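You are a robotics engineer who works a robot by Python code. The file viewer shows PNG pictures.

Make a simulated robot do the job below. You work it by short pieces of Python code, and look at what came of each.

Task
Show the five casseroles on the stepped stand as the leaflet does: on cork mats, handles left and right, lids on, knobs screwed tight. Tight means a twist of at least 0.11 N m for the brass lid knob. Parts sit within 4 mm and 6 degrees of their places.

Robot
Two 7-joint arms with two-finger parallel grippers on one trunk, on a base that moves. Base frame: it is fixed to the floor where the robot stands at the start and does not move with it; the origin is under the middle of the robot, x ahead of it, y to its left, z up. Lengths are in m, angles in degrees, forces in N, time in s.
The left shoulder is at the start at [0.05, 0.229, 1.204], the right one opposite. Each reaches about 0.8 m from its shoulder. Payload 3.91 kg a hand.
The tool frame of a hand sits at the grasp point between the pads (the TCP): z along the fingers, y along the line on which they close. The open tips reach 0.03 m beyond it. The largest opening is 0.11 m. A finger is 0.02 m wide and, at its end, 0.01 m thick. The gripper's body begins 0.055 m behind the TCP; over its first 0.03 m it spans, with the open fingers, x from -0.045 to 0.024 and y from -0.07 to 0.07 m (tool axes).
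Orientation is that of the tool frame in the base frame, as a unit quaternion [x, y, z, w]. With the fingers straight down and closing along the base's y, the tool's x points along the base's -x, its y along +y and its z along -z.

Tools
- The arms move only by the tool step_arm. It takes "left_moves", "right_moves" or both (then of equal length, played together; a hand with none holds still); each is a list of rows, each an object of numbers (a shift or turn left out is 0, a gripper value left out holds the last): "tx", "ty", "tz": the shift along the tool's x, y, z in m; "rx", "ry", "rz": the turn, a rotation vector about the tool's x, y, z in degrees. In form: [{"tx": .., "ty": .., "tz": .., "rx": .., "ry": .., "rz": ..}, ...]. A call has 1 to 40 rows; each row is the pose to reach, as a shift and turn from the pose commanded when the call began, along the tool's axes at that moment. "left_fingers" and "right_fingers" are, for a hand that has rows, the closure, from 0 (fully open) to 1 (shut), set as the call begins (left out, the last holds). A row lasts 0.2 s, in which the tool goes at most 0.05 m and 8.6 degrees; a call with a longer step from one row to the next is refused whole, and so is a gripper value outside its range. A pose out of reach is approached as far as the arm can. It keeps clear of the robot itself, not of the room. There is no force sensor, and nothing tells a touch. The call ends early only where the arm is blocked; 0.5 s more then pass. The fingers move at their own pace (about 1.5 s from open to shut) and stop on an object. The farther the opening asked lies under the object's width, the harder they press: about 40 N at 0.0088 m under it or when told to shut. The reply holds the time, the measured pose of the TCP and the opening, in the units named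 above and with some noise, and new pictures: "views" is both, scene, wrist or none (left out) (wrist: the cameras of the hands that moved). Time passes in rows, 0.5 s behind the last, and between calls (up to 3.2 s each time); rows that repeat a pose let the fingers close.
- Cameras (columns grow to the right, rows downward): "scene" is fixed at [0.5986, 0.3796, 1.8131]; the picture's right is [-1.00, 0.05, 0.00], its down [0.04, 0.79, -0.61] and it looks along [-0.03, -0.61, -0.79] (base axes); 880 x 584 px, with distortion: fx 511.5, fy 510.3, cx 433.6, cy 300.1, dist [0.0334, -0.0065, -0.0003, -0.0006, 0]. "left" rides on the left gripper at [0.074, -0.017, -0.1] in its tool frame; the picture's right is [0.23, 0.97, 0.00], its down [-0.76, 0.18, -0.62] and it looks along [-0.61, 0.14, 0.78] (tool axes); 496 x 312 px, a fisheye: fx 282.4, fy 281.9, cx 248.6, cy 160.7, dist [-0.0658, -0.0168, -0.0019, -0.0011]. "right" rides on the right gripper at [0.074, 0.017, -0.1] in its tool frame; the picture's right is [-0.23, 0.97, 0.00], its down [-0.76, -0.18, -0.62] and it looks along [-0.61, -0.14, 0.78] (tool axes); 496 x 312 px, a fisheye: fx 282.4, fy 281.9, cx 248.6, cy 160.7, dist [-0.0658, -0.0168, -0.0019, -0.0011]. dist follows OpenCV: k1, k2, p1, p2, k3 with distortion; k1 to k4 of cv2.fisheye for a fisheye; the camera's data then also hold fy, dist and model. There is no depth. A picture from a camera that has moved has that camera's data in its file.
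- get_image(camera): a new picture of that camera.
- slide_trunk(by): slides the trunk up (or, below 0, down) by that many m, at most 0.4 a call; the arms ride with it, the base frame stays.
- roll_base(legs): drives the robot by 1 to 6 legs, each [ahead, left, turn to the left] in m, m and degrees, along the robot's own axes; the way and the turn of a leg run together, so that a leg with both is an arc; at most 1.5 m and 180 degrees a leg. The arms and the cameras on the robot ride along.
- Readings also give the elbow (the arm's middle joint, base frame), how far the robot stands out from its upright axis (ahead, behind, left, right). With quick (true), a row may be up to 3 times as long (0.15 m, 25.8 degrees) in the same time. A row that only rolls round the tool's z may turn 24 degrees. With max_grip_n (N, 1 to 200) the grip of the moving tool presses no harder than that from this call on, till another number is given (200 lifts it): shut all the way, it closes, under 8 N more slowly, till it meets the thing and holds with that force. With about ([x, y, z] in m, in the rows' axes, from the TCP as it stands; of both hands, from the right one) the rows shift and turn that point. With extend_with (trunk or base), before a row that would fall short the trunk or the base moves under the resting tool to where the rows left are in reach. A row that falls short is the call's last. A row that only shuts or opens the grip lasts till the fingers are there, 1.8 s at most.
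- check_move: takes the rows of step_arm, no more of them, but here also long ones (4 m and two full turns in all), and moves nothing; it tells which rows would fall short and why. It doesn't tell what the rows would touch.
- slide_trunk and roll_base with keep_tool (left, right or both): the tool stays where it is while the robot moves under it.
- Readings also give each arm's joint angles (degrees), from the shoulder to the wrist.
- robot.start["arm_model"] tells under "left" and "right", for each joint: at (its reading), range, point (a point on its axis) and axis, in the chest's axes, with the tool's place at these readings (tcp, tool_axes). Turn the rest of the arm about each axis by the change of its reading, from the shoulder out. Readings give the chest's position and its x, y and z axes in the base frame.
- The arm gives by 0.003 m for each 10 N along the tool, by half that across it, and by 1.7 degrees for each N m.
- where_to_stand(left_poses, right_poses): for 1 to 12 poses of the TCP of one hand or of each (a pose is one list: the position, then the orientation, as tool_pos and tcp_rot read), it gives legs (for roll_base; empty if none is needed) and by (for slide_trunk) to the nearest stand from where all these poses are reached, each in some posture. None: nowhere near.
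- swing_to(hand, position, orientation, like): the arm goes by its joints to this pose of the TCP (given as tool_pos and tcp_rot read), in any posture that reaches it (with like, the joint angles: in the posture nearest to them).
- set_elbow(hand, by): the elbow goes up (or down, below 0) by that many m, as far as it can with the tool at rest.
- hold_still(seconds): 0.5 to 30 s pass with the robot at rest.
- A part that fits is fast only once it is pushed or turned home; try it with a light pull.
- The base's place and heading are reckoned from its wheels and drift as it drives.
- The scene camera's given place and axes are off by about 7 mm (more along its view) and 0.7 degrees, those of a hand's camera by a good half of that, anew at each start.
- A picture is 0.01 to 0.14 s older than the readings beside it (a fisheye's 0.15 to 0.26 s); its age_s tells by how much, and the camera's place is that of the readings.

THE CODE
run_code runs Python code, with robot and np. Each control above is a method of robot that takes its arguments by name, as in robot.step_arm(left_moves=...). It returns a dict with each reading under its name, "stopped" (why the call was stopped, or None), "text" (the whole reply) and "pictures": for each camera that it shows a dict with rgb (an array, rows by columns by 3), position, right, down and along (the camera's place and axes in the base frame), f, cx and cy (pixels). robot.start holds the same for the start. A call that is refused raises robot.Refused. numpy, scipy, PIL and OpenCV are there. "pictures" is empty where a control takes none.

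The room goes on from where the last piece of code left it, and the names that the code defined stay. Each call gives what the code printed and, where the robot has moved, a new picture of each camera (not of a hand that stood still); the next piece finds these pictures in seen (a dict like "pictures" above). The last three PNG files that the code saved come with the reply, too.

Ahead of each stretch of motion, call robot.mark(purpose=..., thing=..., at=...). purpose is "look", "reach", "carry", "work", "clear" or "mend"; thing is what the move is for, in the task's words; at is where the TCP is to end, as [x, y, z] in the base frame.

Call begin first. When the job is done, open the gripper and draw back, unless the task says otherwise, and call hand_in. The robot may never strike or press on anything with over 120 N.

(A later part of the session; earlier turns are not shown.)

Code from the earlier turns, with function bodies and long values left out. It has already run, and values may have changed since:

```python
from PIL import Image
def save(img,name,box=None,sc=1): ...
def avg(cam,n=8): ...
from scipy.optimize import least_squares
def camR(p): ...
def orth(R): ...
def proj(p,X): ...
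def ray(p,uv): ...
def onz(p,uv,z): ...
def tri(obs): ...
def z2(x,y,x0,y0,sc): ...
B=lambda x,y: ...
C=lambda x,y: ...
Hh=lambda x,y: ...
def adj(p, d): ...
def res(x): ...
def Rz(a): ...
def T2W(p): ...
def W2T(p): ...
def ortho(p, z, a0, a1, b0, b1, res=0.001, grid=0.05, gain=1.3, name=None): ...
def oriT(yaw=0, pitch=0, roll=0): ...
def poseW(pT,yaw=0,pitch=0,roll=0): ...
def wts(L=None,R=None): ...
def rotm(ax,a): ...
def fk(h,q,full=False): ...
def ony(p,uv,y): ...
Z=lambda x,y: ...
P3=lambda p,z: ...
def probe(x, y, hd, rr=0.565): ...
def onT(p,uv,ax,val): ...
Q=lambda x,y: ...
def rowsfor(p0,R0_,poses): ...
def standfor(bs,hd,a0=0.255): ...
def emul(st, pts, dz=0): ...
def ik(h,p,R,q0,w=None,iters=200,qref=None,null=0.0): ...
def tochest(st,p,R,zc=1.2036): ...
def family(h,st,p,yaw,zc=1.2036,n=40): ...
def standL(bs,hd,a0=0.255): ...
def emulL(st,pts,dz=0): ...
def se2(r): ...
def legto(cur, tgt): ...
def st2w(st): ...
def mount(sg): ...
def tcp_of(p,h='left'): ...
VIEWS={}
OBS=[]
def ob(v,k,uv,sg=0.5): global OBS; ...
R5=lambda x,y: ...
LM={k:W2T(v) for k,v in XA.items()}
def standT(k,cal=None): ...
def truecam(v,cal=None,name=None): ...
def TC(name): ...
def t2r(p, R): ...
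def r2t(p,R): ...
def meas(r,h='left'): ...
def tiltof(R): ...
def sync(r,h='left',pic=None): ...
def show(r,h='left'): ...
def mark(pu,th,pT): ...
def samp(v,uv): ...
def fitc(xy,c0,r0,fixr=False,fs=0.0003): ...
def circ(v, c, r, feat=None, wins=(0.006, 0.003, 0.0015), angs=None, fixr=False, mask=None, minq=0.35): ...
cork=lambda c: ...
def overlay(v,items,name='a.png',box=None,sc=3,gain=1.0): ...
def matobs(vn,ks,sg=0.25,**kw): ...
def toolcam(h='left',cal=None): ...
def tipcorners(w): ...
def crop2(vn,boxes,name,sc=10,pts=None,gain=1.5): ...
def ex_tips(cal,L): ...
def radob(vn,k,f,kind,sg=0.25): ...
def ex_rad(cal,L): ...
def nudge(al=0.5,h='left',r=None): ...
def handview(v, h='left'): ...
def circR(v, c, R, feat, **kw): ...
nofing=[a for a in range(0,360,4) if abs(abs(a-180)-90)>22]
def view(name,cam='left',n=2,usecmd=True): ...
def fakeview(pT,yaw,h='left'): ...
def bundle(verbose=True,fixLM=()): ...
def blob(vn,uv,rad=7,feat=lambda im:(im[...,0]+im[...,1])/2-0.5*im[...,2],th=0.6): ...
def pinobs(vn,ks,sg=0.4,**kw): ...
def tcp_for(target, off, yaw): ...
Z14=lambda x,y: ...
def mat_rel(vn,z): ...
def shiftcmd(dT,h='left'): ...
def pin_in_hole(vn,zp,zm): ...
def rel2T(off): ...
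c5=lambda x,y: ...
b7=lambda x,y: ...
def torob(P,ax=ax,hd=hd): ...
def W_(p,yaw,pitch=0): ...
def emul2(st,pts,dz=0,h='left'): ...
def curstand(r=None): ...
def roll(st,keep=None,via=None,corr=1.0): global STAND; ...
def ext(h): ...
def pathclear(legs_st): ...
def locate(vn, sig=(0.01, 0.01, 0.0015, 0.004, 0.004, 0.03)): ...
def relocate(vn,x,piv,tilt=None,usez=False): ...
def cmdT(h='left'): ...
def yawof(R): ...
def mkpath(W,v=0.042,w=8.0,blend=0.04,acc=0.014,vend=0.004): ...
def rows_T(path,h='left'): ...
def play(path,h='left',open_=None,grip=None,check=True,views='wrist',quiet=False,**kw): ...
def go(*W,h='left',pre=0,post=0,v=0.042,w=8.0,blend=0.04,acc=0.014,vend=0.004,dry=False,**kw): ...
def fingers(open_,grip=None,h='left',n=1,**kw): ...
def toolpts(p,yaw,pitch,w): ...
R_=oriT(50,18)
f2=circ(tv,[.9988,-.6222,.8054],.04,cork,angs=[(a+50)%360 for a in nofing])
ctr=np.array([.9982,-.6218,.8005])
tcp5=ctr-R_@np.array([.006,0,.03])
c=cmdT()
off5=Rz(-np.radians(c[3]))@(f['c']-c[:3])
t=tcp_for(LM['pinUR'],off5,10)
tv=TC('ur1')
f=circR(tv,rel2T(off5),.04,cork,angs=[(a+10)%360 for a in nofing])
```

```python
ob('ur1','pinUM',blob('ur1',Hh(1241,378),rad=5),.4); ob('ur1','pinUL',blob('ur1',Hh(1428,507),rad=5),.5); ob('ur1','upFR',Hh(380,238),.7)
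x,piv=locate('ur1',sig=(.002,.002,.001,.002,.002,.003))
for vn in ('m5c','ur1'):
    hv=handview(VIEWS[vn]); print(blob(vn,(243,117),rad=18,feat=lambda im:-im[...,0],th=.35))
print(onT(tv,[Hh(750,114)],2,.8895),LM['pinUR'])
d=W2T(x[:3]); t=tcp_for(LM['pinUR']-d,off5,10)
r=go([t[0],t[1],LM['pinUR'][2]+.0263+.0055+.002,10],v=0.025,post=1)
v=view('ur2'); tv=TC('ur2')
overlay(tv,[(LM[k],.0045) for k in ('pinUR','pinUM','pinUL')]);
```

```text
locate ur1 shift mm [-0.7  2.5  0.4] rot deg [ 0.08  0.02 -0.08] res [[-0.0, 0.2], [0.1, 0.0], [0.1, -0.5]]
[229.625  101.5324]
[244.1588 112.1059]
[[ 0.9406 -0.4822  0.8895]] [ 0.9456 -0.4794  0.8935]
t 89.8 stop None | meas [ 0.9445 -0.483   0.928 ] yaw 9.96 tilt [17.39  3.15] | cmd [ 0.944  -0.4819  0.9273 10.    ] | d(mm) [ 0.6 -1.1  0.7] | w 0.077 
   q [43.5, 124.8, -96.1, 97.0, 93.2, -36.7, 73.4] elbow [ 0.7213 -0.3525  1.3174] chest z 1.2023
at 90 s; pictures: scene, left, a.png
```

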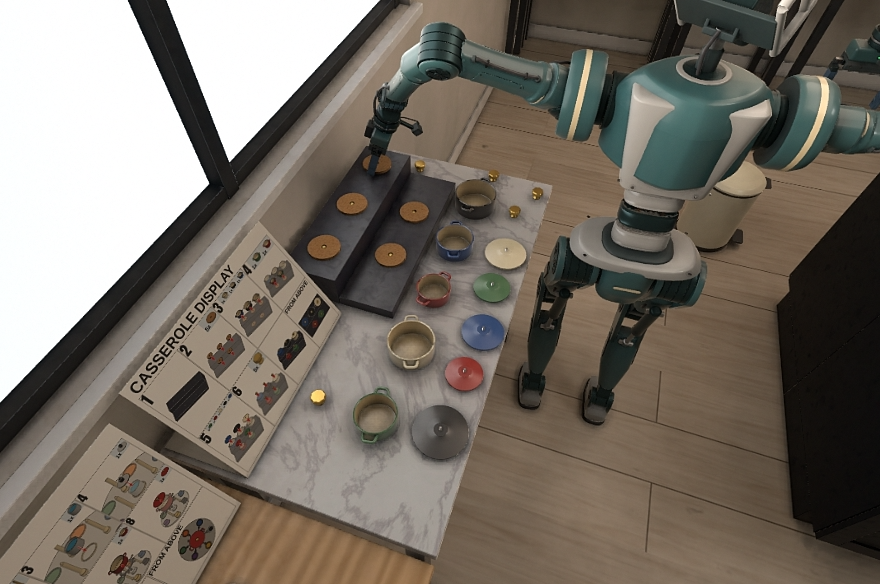

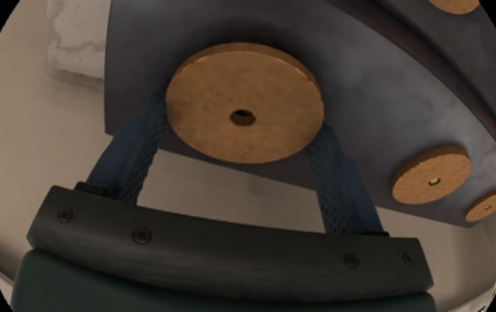

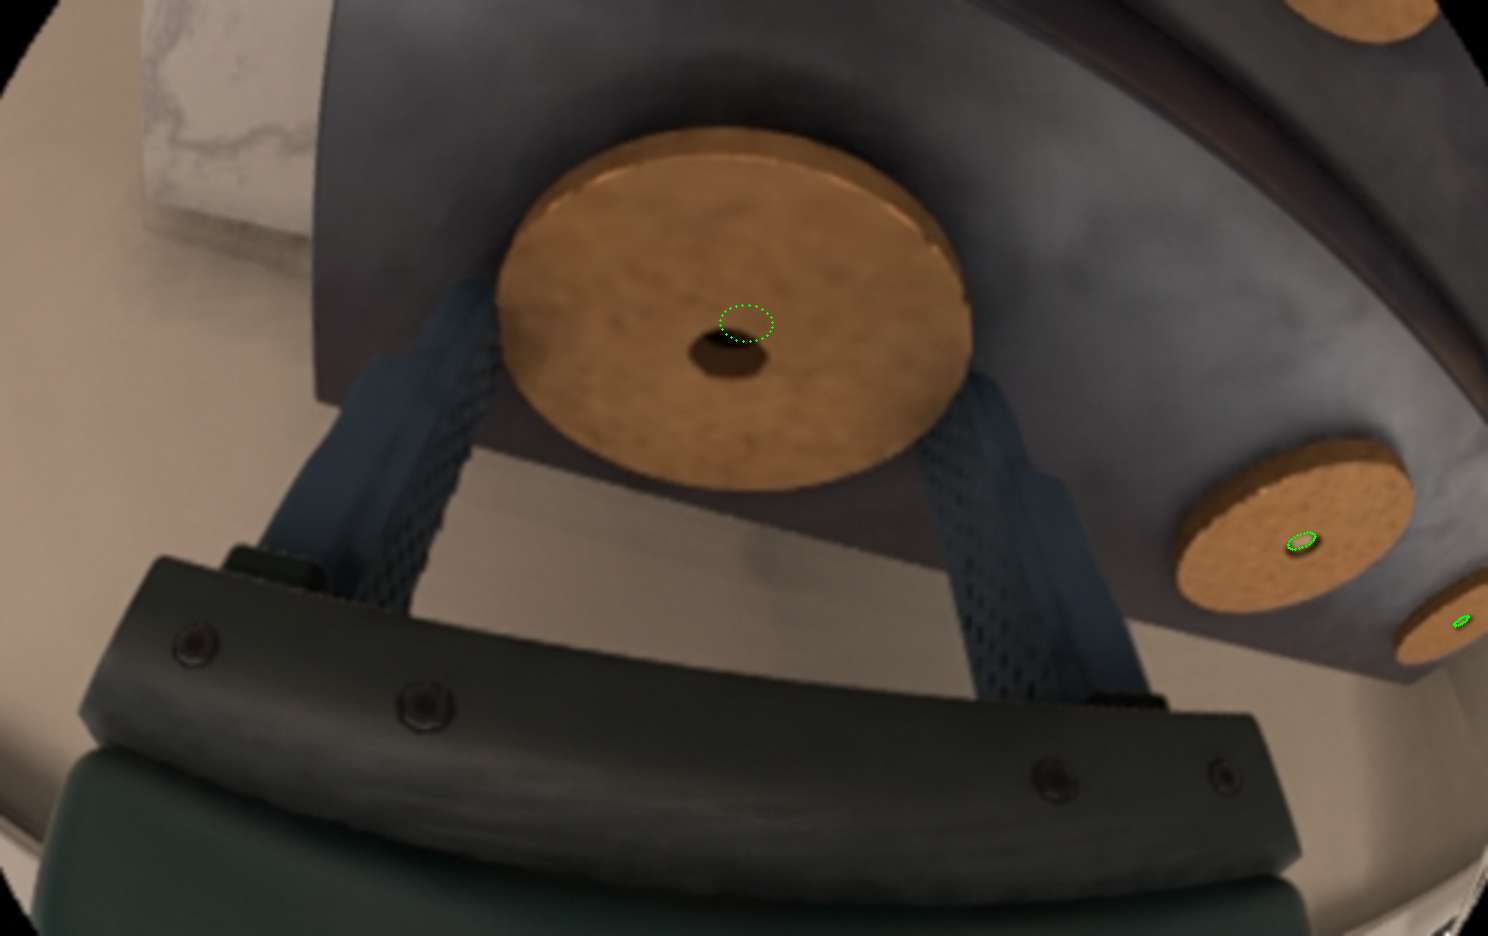

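```python
ob('ur2','pinUM',blob('ur2',Hh(1302,541),rad=5),.4); ob('ur2','pinUL',Hh(1461,621),.6); ob('ur2','upFR',Hh(316,400),.7)
x,piv=locate('ur2',sig=(.002,.002,.001,.002,.002,.003))
print('side edge ur2',onT(TC('ur2'),[Hh(331,20),Hh(318,150),Hh(312,280)],2,.8895))
print('side edge ur1',onT(TC('ur1'),[Hh(415,10),Hh(397,120),Hh(383,215)],2,.8895))
print('back edge ur2',onT(TC('ur2'),[Hh(480,446),Hh(940,571),Hh(1400,682)],2,.8895))
print('back edge ur1',onT(TC('ur1'),[Hh(480,266),Hh(1040,450),Hh(1380,587)],2,.8895))
print('back edge um2',onT(TC('um2'),[Hh(30,453),Hh(450,559),Hh(940,635),Hh(1355,672)],2,.8895))
print('pins um2',onT(TC('um2'),[o[2] for o in OBS if o[0]=='um2'],2,LM['pinUR'][2]))
print('pins ur2',onT(TC('ur2'),[o[2] for o in OBS if o[0]=='ur2'][:2],2,LM['pinUR'][2]))
print('hole',circ(TC('ur2'),rel2T(off5),.0062,lambda c:-cork(c),wins=(.002,.001))['c'],LM['pinUR'])
```

```text
locate ur2 shift mm [-0.1  0.8  0.4] rot deg [ 0.12  0.05 -0.16] res [[-0.1, 1.2], [0.3, -1.0], [0.1, -1.7]]
side edge ur2 [[ 0.9111 -0.5607  0.8895]
 [ 0.9376 -0.5604  0.8895]
 [ 0.9704 -0.5607  0.8895]]
side edge ur1 [[ 0.9379 -0.563   0.8895]
 [ 0.9702 -0.5623  0.8895]
 [ 1.0027 -0.5627  0.8895]]
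back edge ur2 [[ 1.0104 -0.5189  0.8895]
 [ 1.0106 -0.398   0.8895]
 [ 1.0081 -0.0971  0.8895]]
back edge ur1 [[ 1.012  -0.5323  0.8895]
 [ 1.0124 -0.3493  0.8895]
 [ 1.0095 -0.0892  0.8895]]
back edge um2 [[ 1.0109 -0.5102  0.8895]
 [ 1.0125 -0.3665  0.8895]
 [ 1.0115 -0.2491  0.8895]
 [ 1.0115 -0.0771  0.8895]]
pins um2 [[ 0.9461 -0.1494  0.8935]
 [ 0.9454 -0.4795  0.8935]
 [ 0.9458 -0.3144  0.8935]]
pins ur2 [[ 0.9435 -0.3185  0.8935]
 [ 0.9458 -0.1508  0.8935]]
hole [ 0.9468 -0.4818  0.901 ] [ 0.9456 -0.4794  0.8935]
at 90 s; pictures: none, as the robot has not moved
```

```python
c=cmdT(); t=c[:2]+[-.0017,.0015]
r=go([t[0],t[1],c[2]-.0003],[t[0],t[1],c[2]-.0057],blend=0.001,v=0.003,acc=0.002)
v=view('ur3'); overlay(v,[],'a.png',box=(150,30,340,190),sc=5,gain=1.8);
```

```text
t 91.1 stop None | meas [ 0.9418 -0.4794  0.9238] yaw 10.02 tilt [17.91  2.98] | cmd [ 0.9423 -0.4804  0.9216 10.    ] | d(mm) [-0.5  1.   2.2] | w 0.0758 
   q [43.1, 124.8, -97.1, 97.7, 91.6, -35.0, 75.2] elbow [ 0.7213 -0.3525  1.3174] chest z 1.2023
at 91 s; pictures: scene, left, a.png
```

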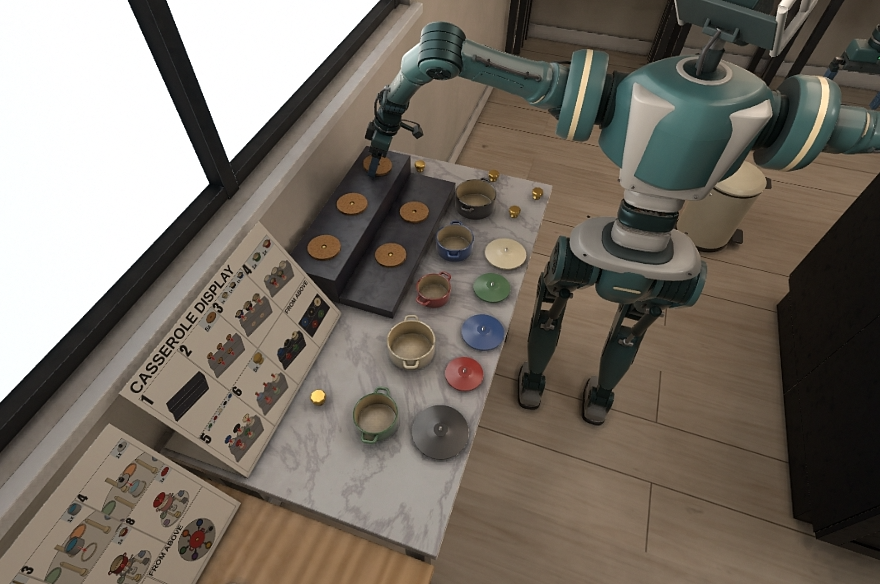

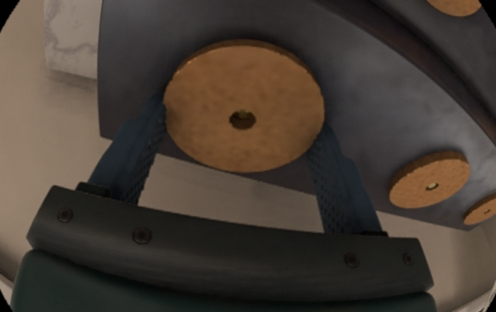

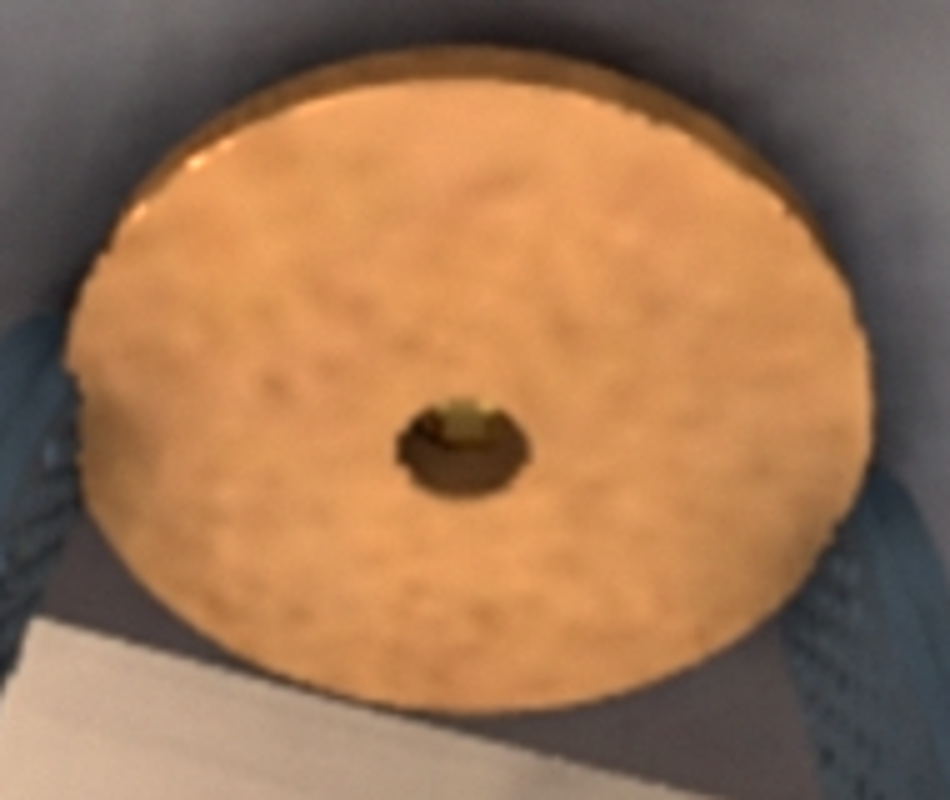

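```python
tv=TC('ur3')
f=circ(tv,rel2T(off5),.042,cork,wins=(.008,.004,.004),angs=[(a+10)%360 for a in nofing])
def tiltfit(v,uv,c0,R):
    rays=W2T(ray(v,uv)); cam=W2T(v['position'])
    def rs(x):
        n=np.array([x[3],x[4],1.]); n/=np.linalg.norm(n); t=((x[:3]-cam)@n)/(rays@n); P=cam+rays*t[:,None]; return np.linalg.norm(P-x[:3],axis=1)-R
    o=least_squares(rs,np.r_[c0,0,0],loss='cauchy',f_scale=.0003,x_scale=[.001]*3+[.02]*2); return o.x,np.median(abs(o.fun))
z5=lambda x,y:z2(x,y,150,30,5)
pts=np.array([z5(*p) for p in [(460,79),(330,95),(200,162),(135,215),(68,350),(600,105),(720,155),(800,220),(860,330),(874,410),(760,630),(640,692),(480,713),(330,697),(200,632),(120,555)]])
x,e=tiltfit(tv,pts,rel2T(off5),.04); print(x,e,np.degrees(x[3:]),rel2T(off5))
print('pin seen',onT(tv,[z5(438,415),z5(495,415),z5(465,402),z5(465,440)],2,.8935))
print('side edge',onT(tv,[(104,10),(99,50),(98,100)],2,.8895),'back',onT(tv,[z5(40,620),z5(700,795)],2,.8895))
overlay(tv,[(LM['pinUR'],.004),(np.r_[LM['pinUR'][:2],.8895],.005,(255,0,0))],'a.png',box=(220,95,265,140),sc=18,gain=2.8)
save(VIEWS['ur3']['rgb'],'b.png',None,3)
```

```text
[ 0.9435 -0.4804  0.8981 -0.1501 -0.0169] 0.0001028028292171905 [-8.598 -0.971] [ 0.9446 -0.4804  0.8953]
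pin seen [[ 0.9442 -0.4834  0.8935]
 [ 0.9418 -0.4783  0.8935]
 [ 0.9413 -0.4817  0.8935]
 [ 0.9465 -0.4797  0.8935]]
side edge [[ 0.9085 -0.5594  0.8895]
 [ 0.9323 -0.5602  0.8895]
 [ 0.9693 -0.5606  0.8895]] back [[ 1.0069 -0.5177  0.8895]
 [ 1.0064 -0.4195  0.8895]]
at 91 s; pictures: a.png, b.png
```

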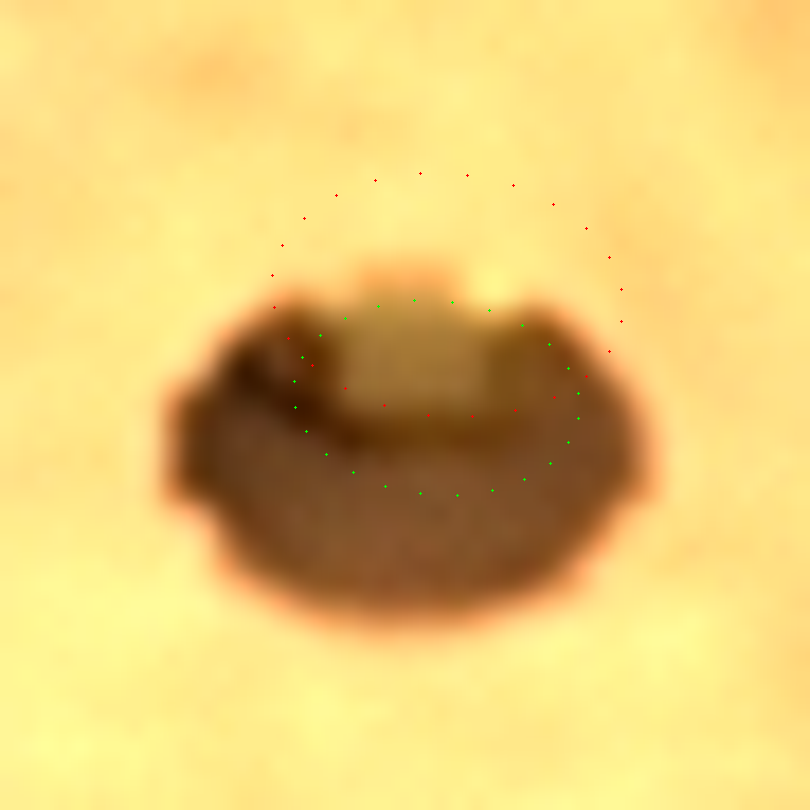

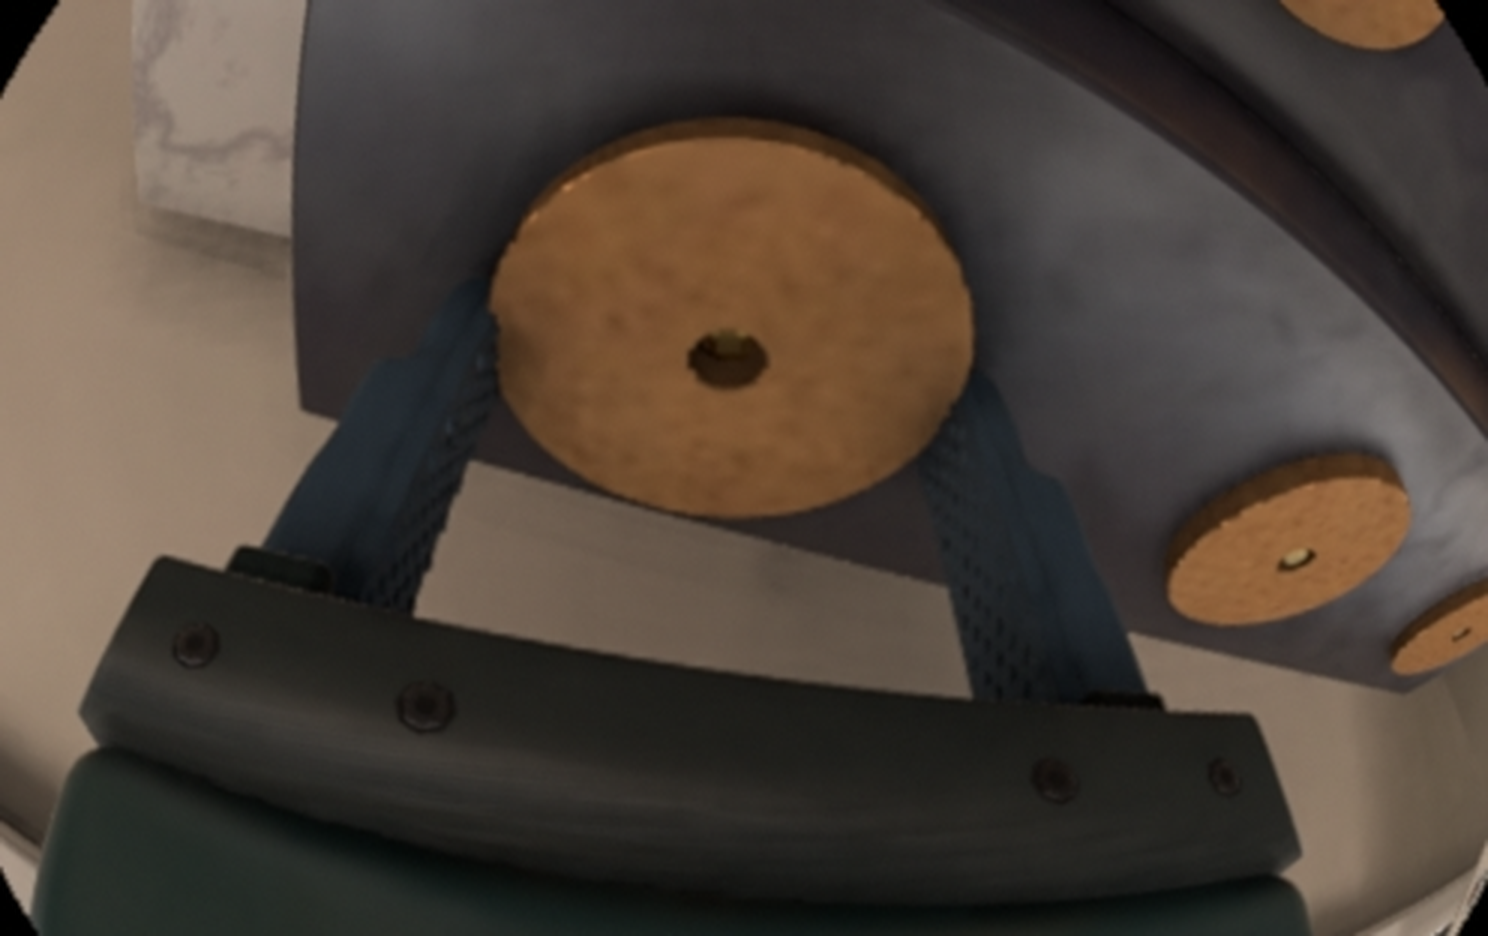

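```python
Sx=view('Sx','scene',8); sv=TC('Sx'); s0=TC('S0')
pin0=blob('S0',(376,166),rad=5,th=.4); print('pin',onT(s0,pin0,2,.8935))
for k in ('pinUM','pinUL'):
    u=[o[2] for o in OBS if o[0]=='S0' and o[1]==k][0]; f=circ(sv,np.r_[LM[k][:2],.8953],.04,cork); print(k,onT(s0,u,2,.8935),f['c'],f['r'])
f=circ(sv,[.9445,-.4804,.9009],.04,cork,wins=(.006,.004,.004),minq=.6); uv=proj(sv,T2W(np.c_[f['E'],np.full(len(f['E']),.9009)]))
rays=W2T(ray(sv,uv)); cam=W2T(sv['position']); n=np.array([-.15,-.017,1]); n/=np.linalg.norm(n)
for z in (.8995,.9009,.902):
    def rs(x):
        c_=np.r_[x[:2],z]; t=((c_-cam)@n)/(rays@n); return np.linalg.norm(cam+rays*t[:,None]-c_,axis=1)-x[2]
    o=least_squares(rs,[.9445,-.48,.04],loss='cauchy',f_scale=.0004); print(z,o.x,np.median(abs(o.fun)))
a=overlay(sv,[(LM['pinUR'],.004)],None,box=(355,145,400,185),sc=14,gain=1.6); b=overlay(s0,[(LM['pinUR'],.004)],None,box=(355,145,400,185),sc=14,gain=1.6)
Image.fromarray(np.hstack([np.array(a),np.array(b)])).save('a.png')
# camera height and place from the neighbouring mat
for vn in ('ur1','ur2','ur3'):
    tv=TC(vn); f=circ(tv,np.r_[LM['pinUM'][:2],.8953],.04,cork); f2=circR(tv,f['c'],.04,cork); print(vn,f['c'],f['r'],f2['c'],f2['n'])
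```

```text
pin [[ 0.9459 -0.4788  0.8935]]
pinUM [[ 0.9462 -0.3142  0.8935]] [ 0.9453 -0.3138  0.8953] 0.040629326549128555
pinUL [[ 0.946  -0.1495  0.8935]] [ 0.9444 -0.1486  0.8953] 0.04032065928282699
0.8995 [ 0.9437 -0.4808  0.0406] 0.0003659204068491226
0.9009 [ 0.9429 -0.4791  0.0405] 0.0003658294367935959
0.902 [ 0.9422 -0.4779  0.0405] 0.0003665288709542719
ur1 [ 0.946  -0.3177  0.8953] 0.03970205752157556 [ 0.9468 -0.3162  0.8941] 83
ur2 [ 0.9459 -0.3151  0.8953] 0.039684513153823285 [ 0.9467 -0.3135  0.8945] 83
ur3 [ 0.9443 -0.3194  0.8953] 0.039086425944656084 [ 0.9466 -0.3149  0.893 ] 82
at 91 s; pictures: a.png
```

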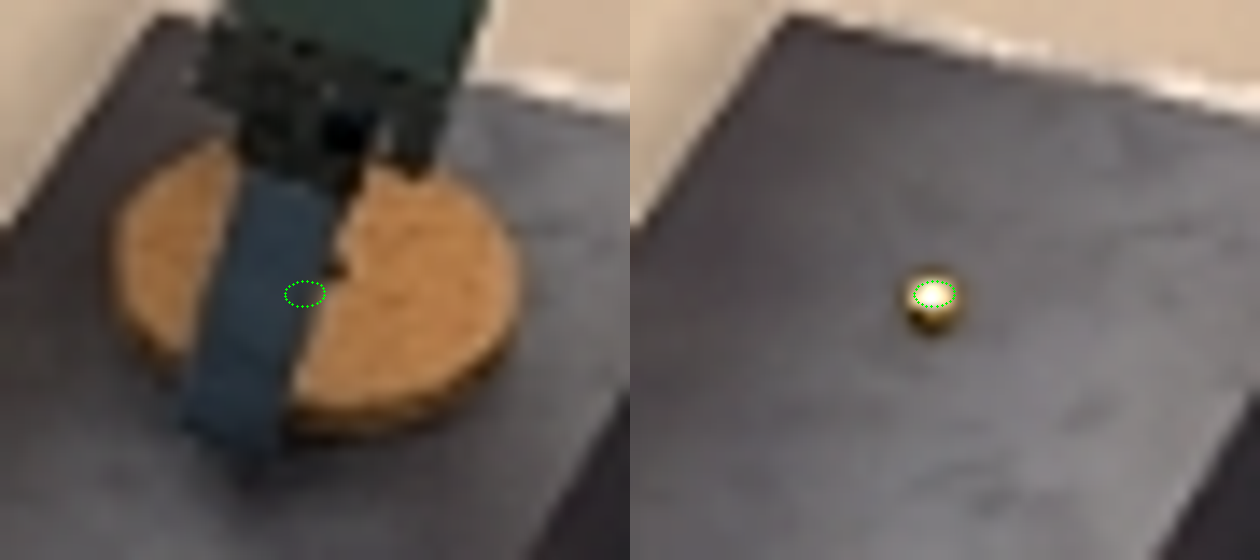

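```python
c=cmdT(); t=c[:2]+[.0019,.0004]
mark('mend','cork mat',[t[0],t[1],c[2]])
r=play(np.array([[c[0]+.0005,c[1],c[2]+.0018,10,18],[t[0],t[1],c[2]+.0018,10,18],[t[0],t[1],c[2]+.001,10,18],[t[0],t[1],c[2],10,18]]))
v=view('ur4'); overlay(v,[],'a.png',box=(150,30,340,190),sc=5,gain=1.8);
tv=TC('ur4'); f=circ(tv,np.r_[LM['pinUM'][:2],.8953],.04,cork); print(circR(tv,f['c'],.04,cork)['c'])
```

```text
t 92.2 stop None | meas [ 0.9444 -0.4785  0.924 ] yaw 10.03 tilt [17.88  3.09] | cmd [ 0.9442 -0.48    0.9216 10.    ] | d(mm) [0.3 1.6 2.4] | w 0.0755 
   q [43.3, 124.7, -97.3, 97.3, 91.9, -35.0, 74.7] elbow [ 0.7231 -0.3537  1.3151] chest z 1.2022
[ 0.9475 -0.3149  0.8937]
at 92 s; pictures: scene, a.png
```

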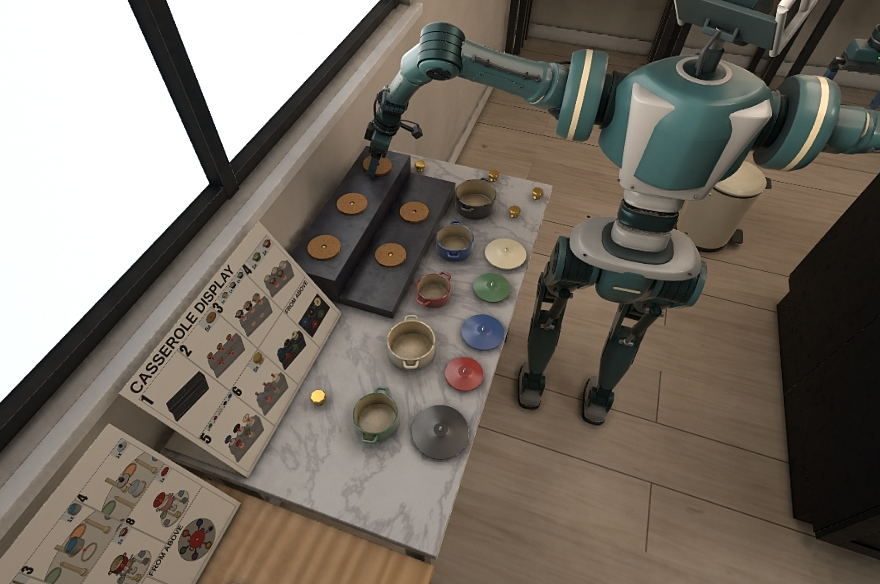

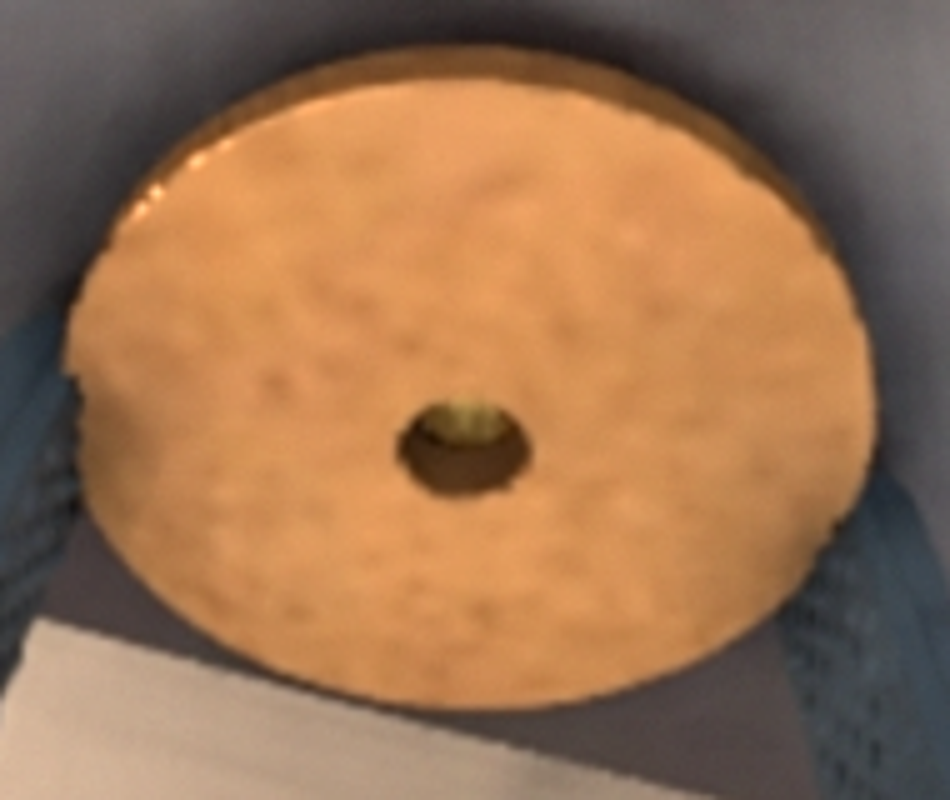

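```python
v=view('ur4',n=8); tv=TC('ur4')
a=overlay(TC('ur3'),[],None,box=(225,102,262,135),sc=18,gain=2.8); b=overlay(tv,[],None,box=(225,102,262,135),sc=18,gain=2.8)
Image.fromarray(np.hstack([np.array(a),np.array(b)])).save('a.png')
Sx=view('Sx','scene',8); sv=TC('Sx')
f=circ(sv,[.9445,-.4804,.9009],.04,cork,wins=(.006,.004,.004),minq=.6); uv=proj(sv,T2W(np.c_[f['E'],np.full(len(f['E']),.9009)])); rays=W2T(ray(sv,uv))
for z in (.8995,.9009):
    o=least_squares(rs,[.9445,-.48,.04],loss='cauchy',f_scale=.0004); print(z,o.x,np.median(abs(o.fun)))
overlay(sv,[(LM['pinUR'],.004)],'b.png',box=(355,145,400,185),sc=14,gain=1.6);
```

```text
0.8995 [ 0.9441 -0.48    0.0406] 0.00031684171615020684
0.9009 [ 0.9432 -0.4783  0.0405] 0.0003166414272331372
at 92 s; pictures: a.png, b.png
```

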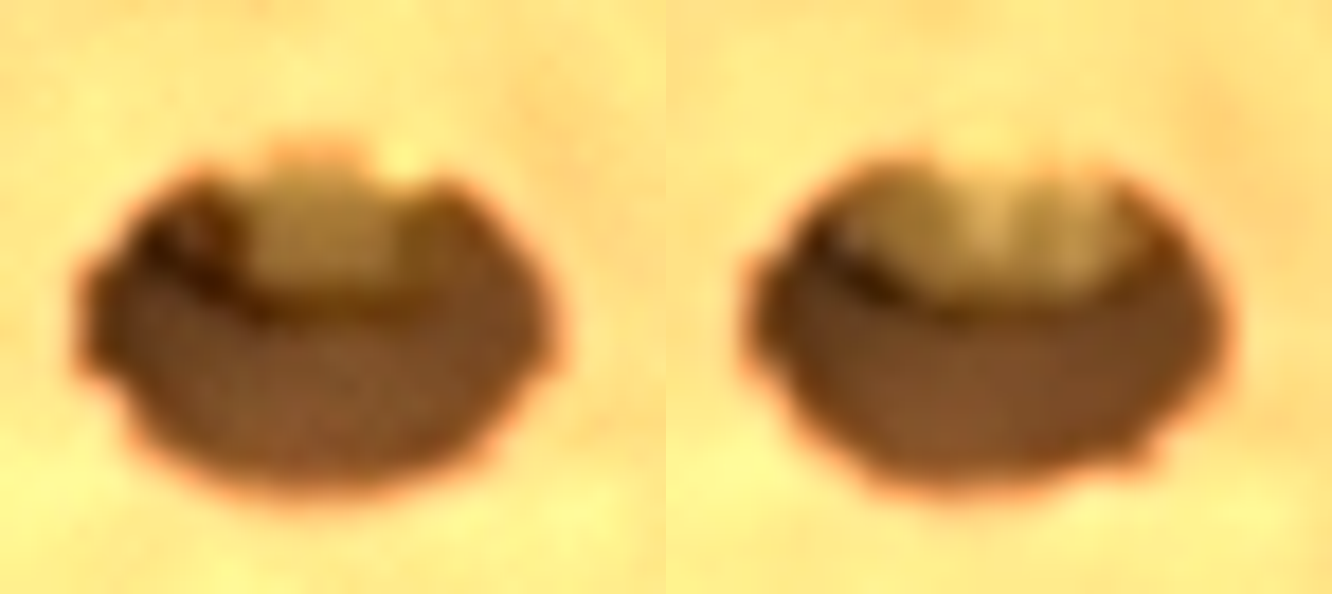

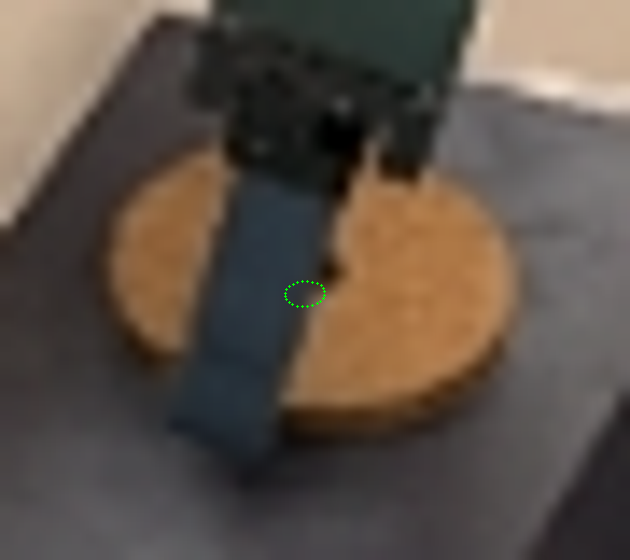

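```python
c=cmdT(); t=c[:2]+[.0020,.0005]
r=play(np.array([[c[0],c[1],c[2]+.0032,10,18],[t[0],t[1],c[2]+.0032,10,18],[t[0],t[1],c[2]+.0028,10,18],[t[0],t[1],c[2]+.001,10,18],[t[0],t[1],c[2],10,18]]))
v=view('ur5',n=4); overlay(v,[],'a.png',box=(150,30,340,190),sc=5,gain=1.8);
tv=TC('ur5'); f=circ(tv,np.r_[LM['pinUM'][:2],.8953],.04,cork); print(circR(tv,f['c'],.04,cork)['c'])
```

```text
t 93.4 stop None | meas [ 0.946  -0.478   0.9223] yaw 10.17 tilt [17.62  3.15] | cmd [ 0.9462 -0.4795  0.9216 10.    ] | d(mm) [-0.2  1.5  0.7] | w 0.0755 
   q [43.6, 124.4, -97.6, 96.5, 92.7, -35.0, 73.6] elbow [ 0.7215 -0.3567  1.3139] chest z 1.2023
[ 0.9466 -0.316   0.8948]
at 93 s; pictures: scene, a.png
```

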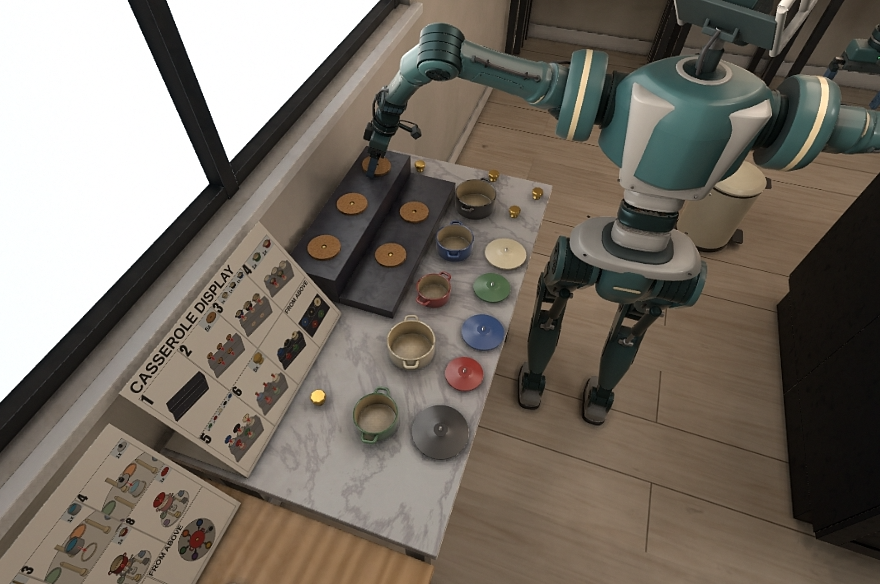

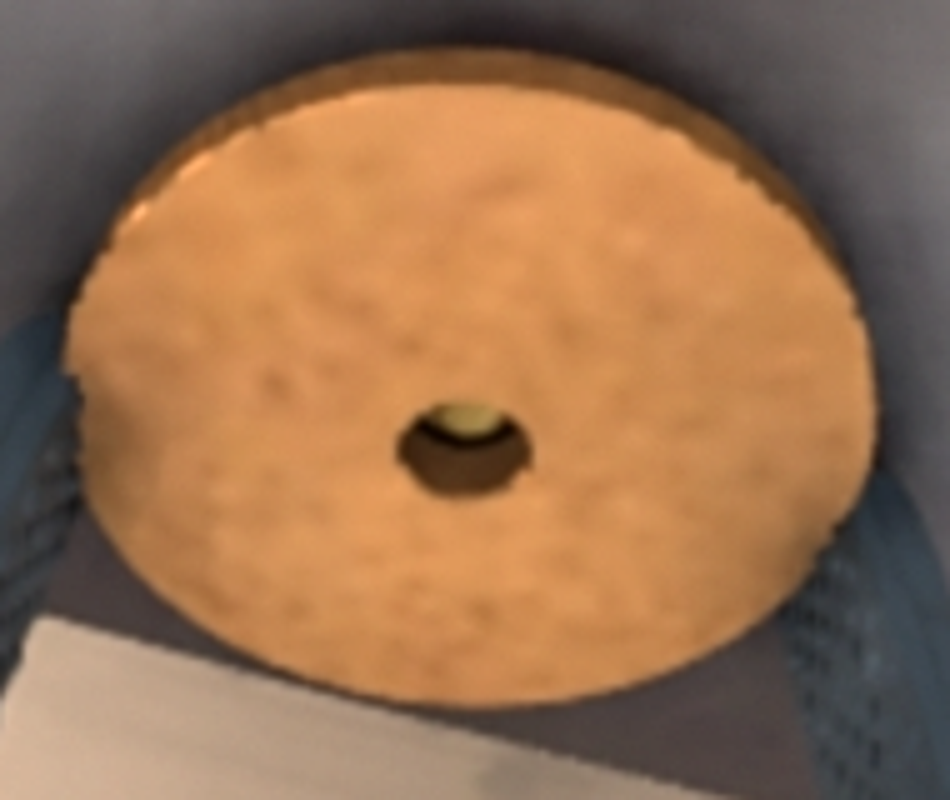

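```python
mark('clear','cork mat',[.946,-.48,.98])
r=fingers(0.095)
v=view('ur6',n=4); overlay(v,[],'a.png',box=(150,30,340,190),sc=5,gain=1.8);
tv=TC('ur6'); f=circ(tv,np.r_[LM['pinUR'][:2],.8953],.04,cork); print(f['c'],f['r'],f['n'])
```

```text
t 94.2 stop None | meas [ 0.9455 -0.4782  0.9218] yaw 10.17 tilt [17.62  3.15] | cmd [ 0.9462 -0.4795  0.9216 10.    ] | d(mm) [-0.7  1.3  0.2] | w 0.0954 
   q [43.5, 124.3, -97.6, 96.5, 92.7, -35.0, 73.8] elbow [ 0.7202 -0.3557  1.3139] chest z 1.2023
[ 0.9473 -0.4794  0.8953] 0.039992561587654823 78
at 94 s; pictures: scene, left, a.png
```

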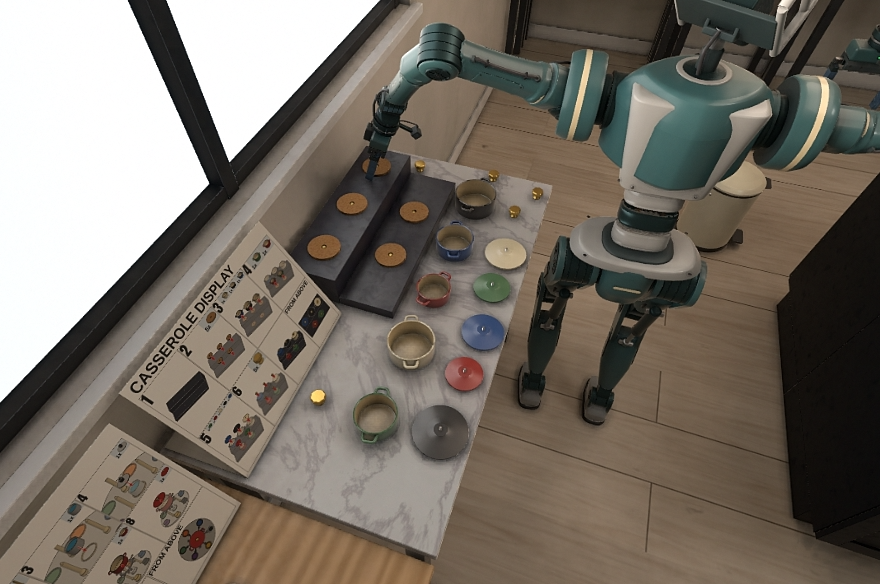

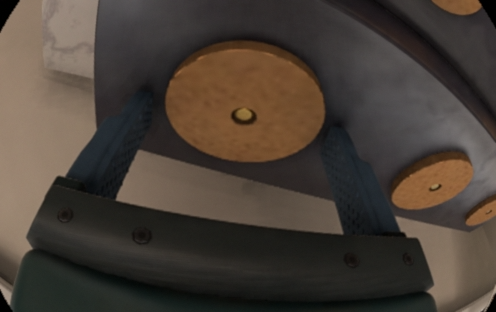

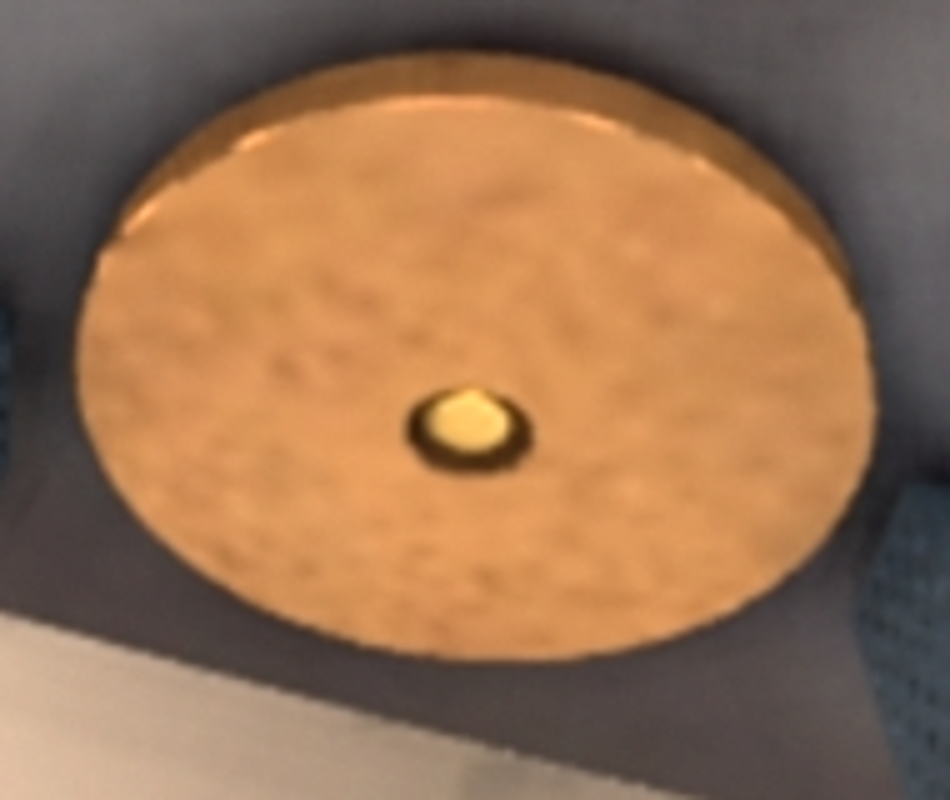

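```python
POT=dict(green=[.669,.206,.0455],cream=[.666,.022,.0535],red=[.669,-.155,.0415],blue=[.672,-.332,.0495],black=[.666,-.505,.0575])
ims=[]
for vn in ('S0','L1','R0'):
    ims.append(np.array(ortho(TC(vn),0.85,0.58,0.76,-0.62,0.32,res=0.0006,grid=0.05,gain=1.4)))
Image.fromarray(np.vstack(ims)).save('a.png')
ims=[]
for vn in ('L0','s2c','m4a'):
    ims.append(np.array(ortho(TC(vn),0.85,0.58,0.76,-0.62,0.32,res=0.0006,grid=0.05,gain=1.4)))
Image.fromarray(np.vstack(ims)).save('b.png')
```

```text
at 94 s; pictures: a.png, b.png
```

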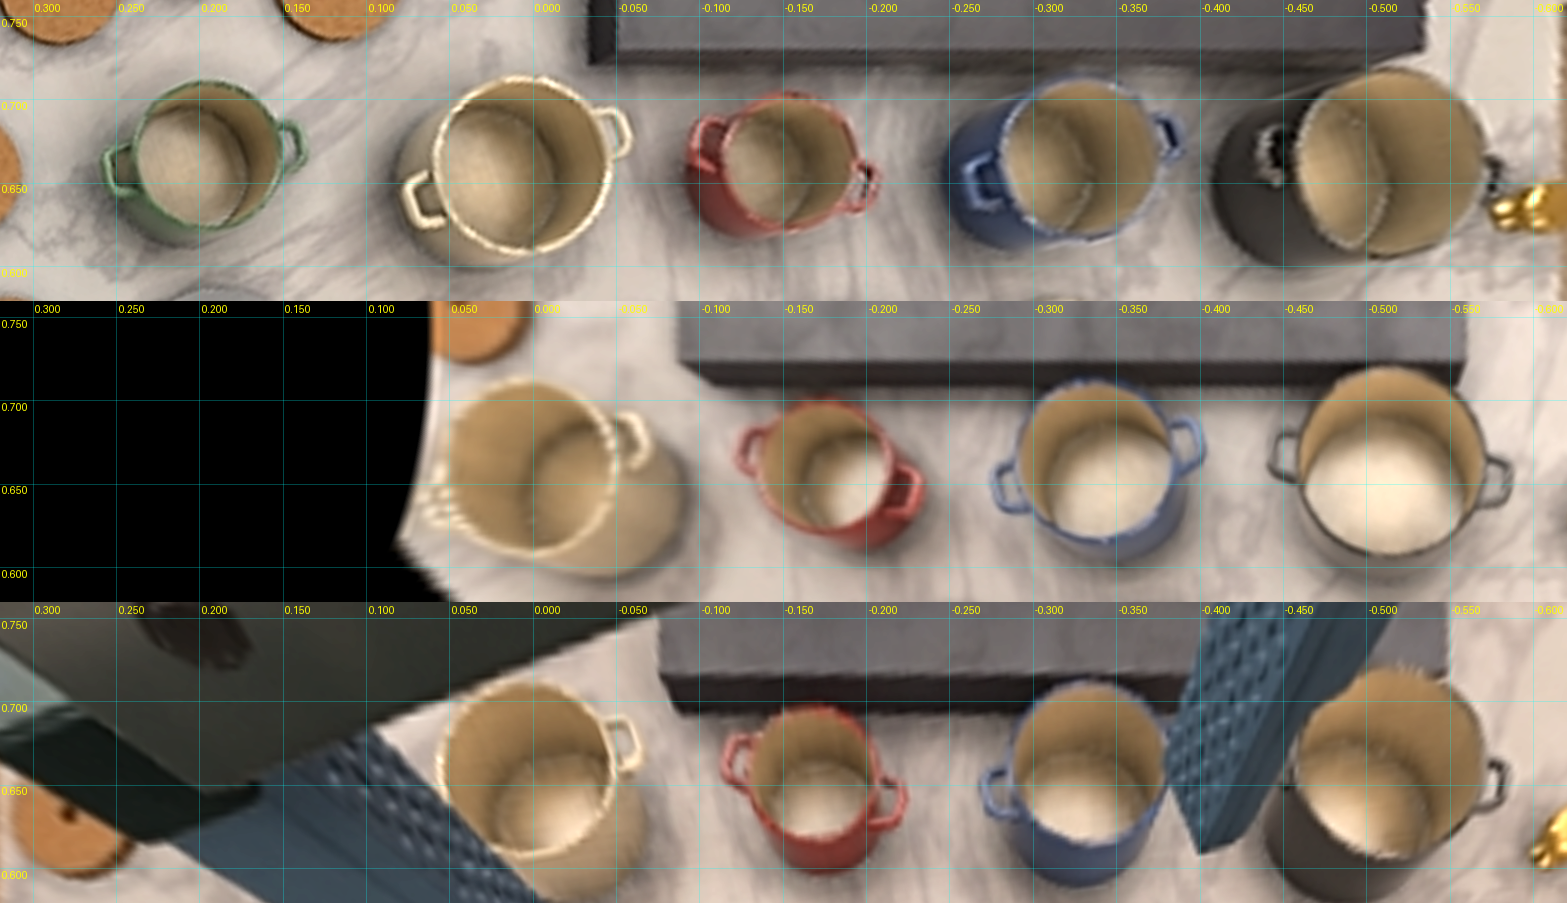

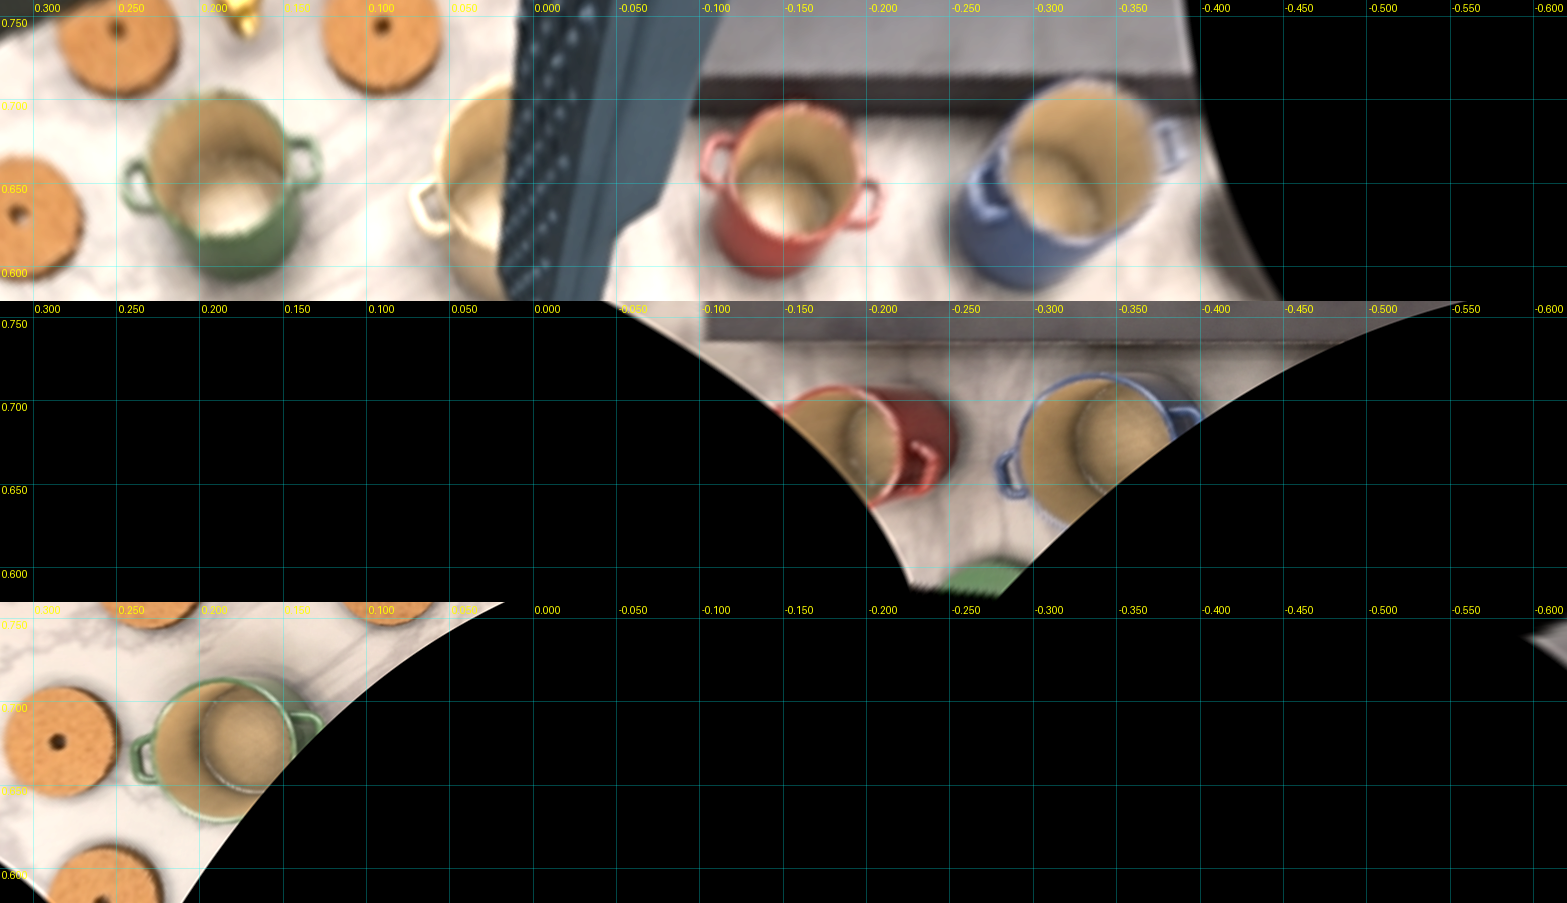

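```python
PF=dict(black=lambda c:c[:,0]-0.8*c[:,2],blue=lambda c:c[:,0]-c[:,2],red=lambda c:c[:,1]-0.6*c[:,0],green=lambda c:c[:,0]-c[:,1],cream=lambda c:-c[:,2])
P0=dict(black=([.663,-.514,.853],.054),cream=([.660,.003,.846],.050),blue=([.663,-.333,.844],.046),red=([.657,-.163,.836],.038),green=([.664,.19,.84],.042))
PV=dict(black=['S0','L1','R0','R1'],cream=['S0','L1','R0'],blue=['S0','L1','R0','L0'],red=['S0','L1','R0','L0'],green=['S0','L0','m4a'])
PR={}
for k,(c,r0) in P0.items():
    c=np.array(c)
    for it_ in range(2):
        fs=[(TC(vn),circ(TC(vn),c,r0,PF[k],wins=(.004,.002,.0015))) for vn in PV[k]]
        X,e=tri([(v,f['uv']) for v,f in fs]); c=W2T(X); r0=np.median([f['r'] for v,f in fs])
    PR[k]=(c,r0); print(k,c,'r %.4f'%r0,[('%.4f'%f['r'],f['n']) for v,f in fs],e)
ims=[]
for vn in ('S0','L1','R0'):
    row=[]
    for k in ('green','cream','red','blue','black'):
        c,r0=PR[k]; im=ortho(TC(vn if not(k=='green' and vn!='S0') else {'L1':'m4a','R0':'L0'}[vn]),c[2]-.006,c[0]-.06,c[0]+.06,c[1]-.08,c[1]+.08,res=0.0005,grid=0,gain=1.4)
        row.append(np.array(im)[:240,:320])
    ims.append(np.hstack(row))
Image.fromarray(np.vstack(ims)).save('a.png')
```

```text
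black [ 0.6637 -0.514   0.8494] r 0.0547 [('0.0540', 74), ('0.0547', 72), ('0.0546', 63), ('0.0551', 82)] [array([-0.2, -0.3]), array([ 0.2, -0.2]), array([-0. , -0.5]), array([0.1, 0.1])]
cream [0.662  0.0056 0.8482] r 0.0499 [('0.0500', 64), ('0.0496', 79), ('0.0499', 57)] [array([-0. , -0.1]), array([-0. ,  0.1]), array([ 0.1, -0.1])]
blue [ 0.6678 -0.3344  0.8433] r 0.0457 [('0.0452', 90), ('0.0460', 90), ('0.0460', 85), ('0.0455', 90)] [array([-0.2, -0. ]), array([0.3, 0.1]), array([ 0. , -0.2]), array([-0.1, -0.3])]
red [ 0.6676 -0.164   0.8331] r 0.0375 [('0.0380', 44), ('0.0379', 52), ('0.0351', 34), ('0.0372', 43)] [array([-0. ,  0.4]), array([ 0. , -0.1]), array([-0.1,  0.8]), array([-0.2, -0.5])]
green [0.669  0.1922 0.8408] r 0.0415 [('0.0415', 90), ('0.0414', 90), ('0.0423', 72)] [array([0. , 0.1]), array([-0.1,  0.1]), array([-0.1, -0.2])]
at 94 s; pictures: a.png
```

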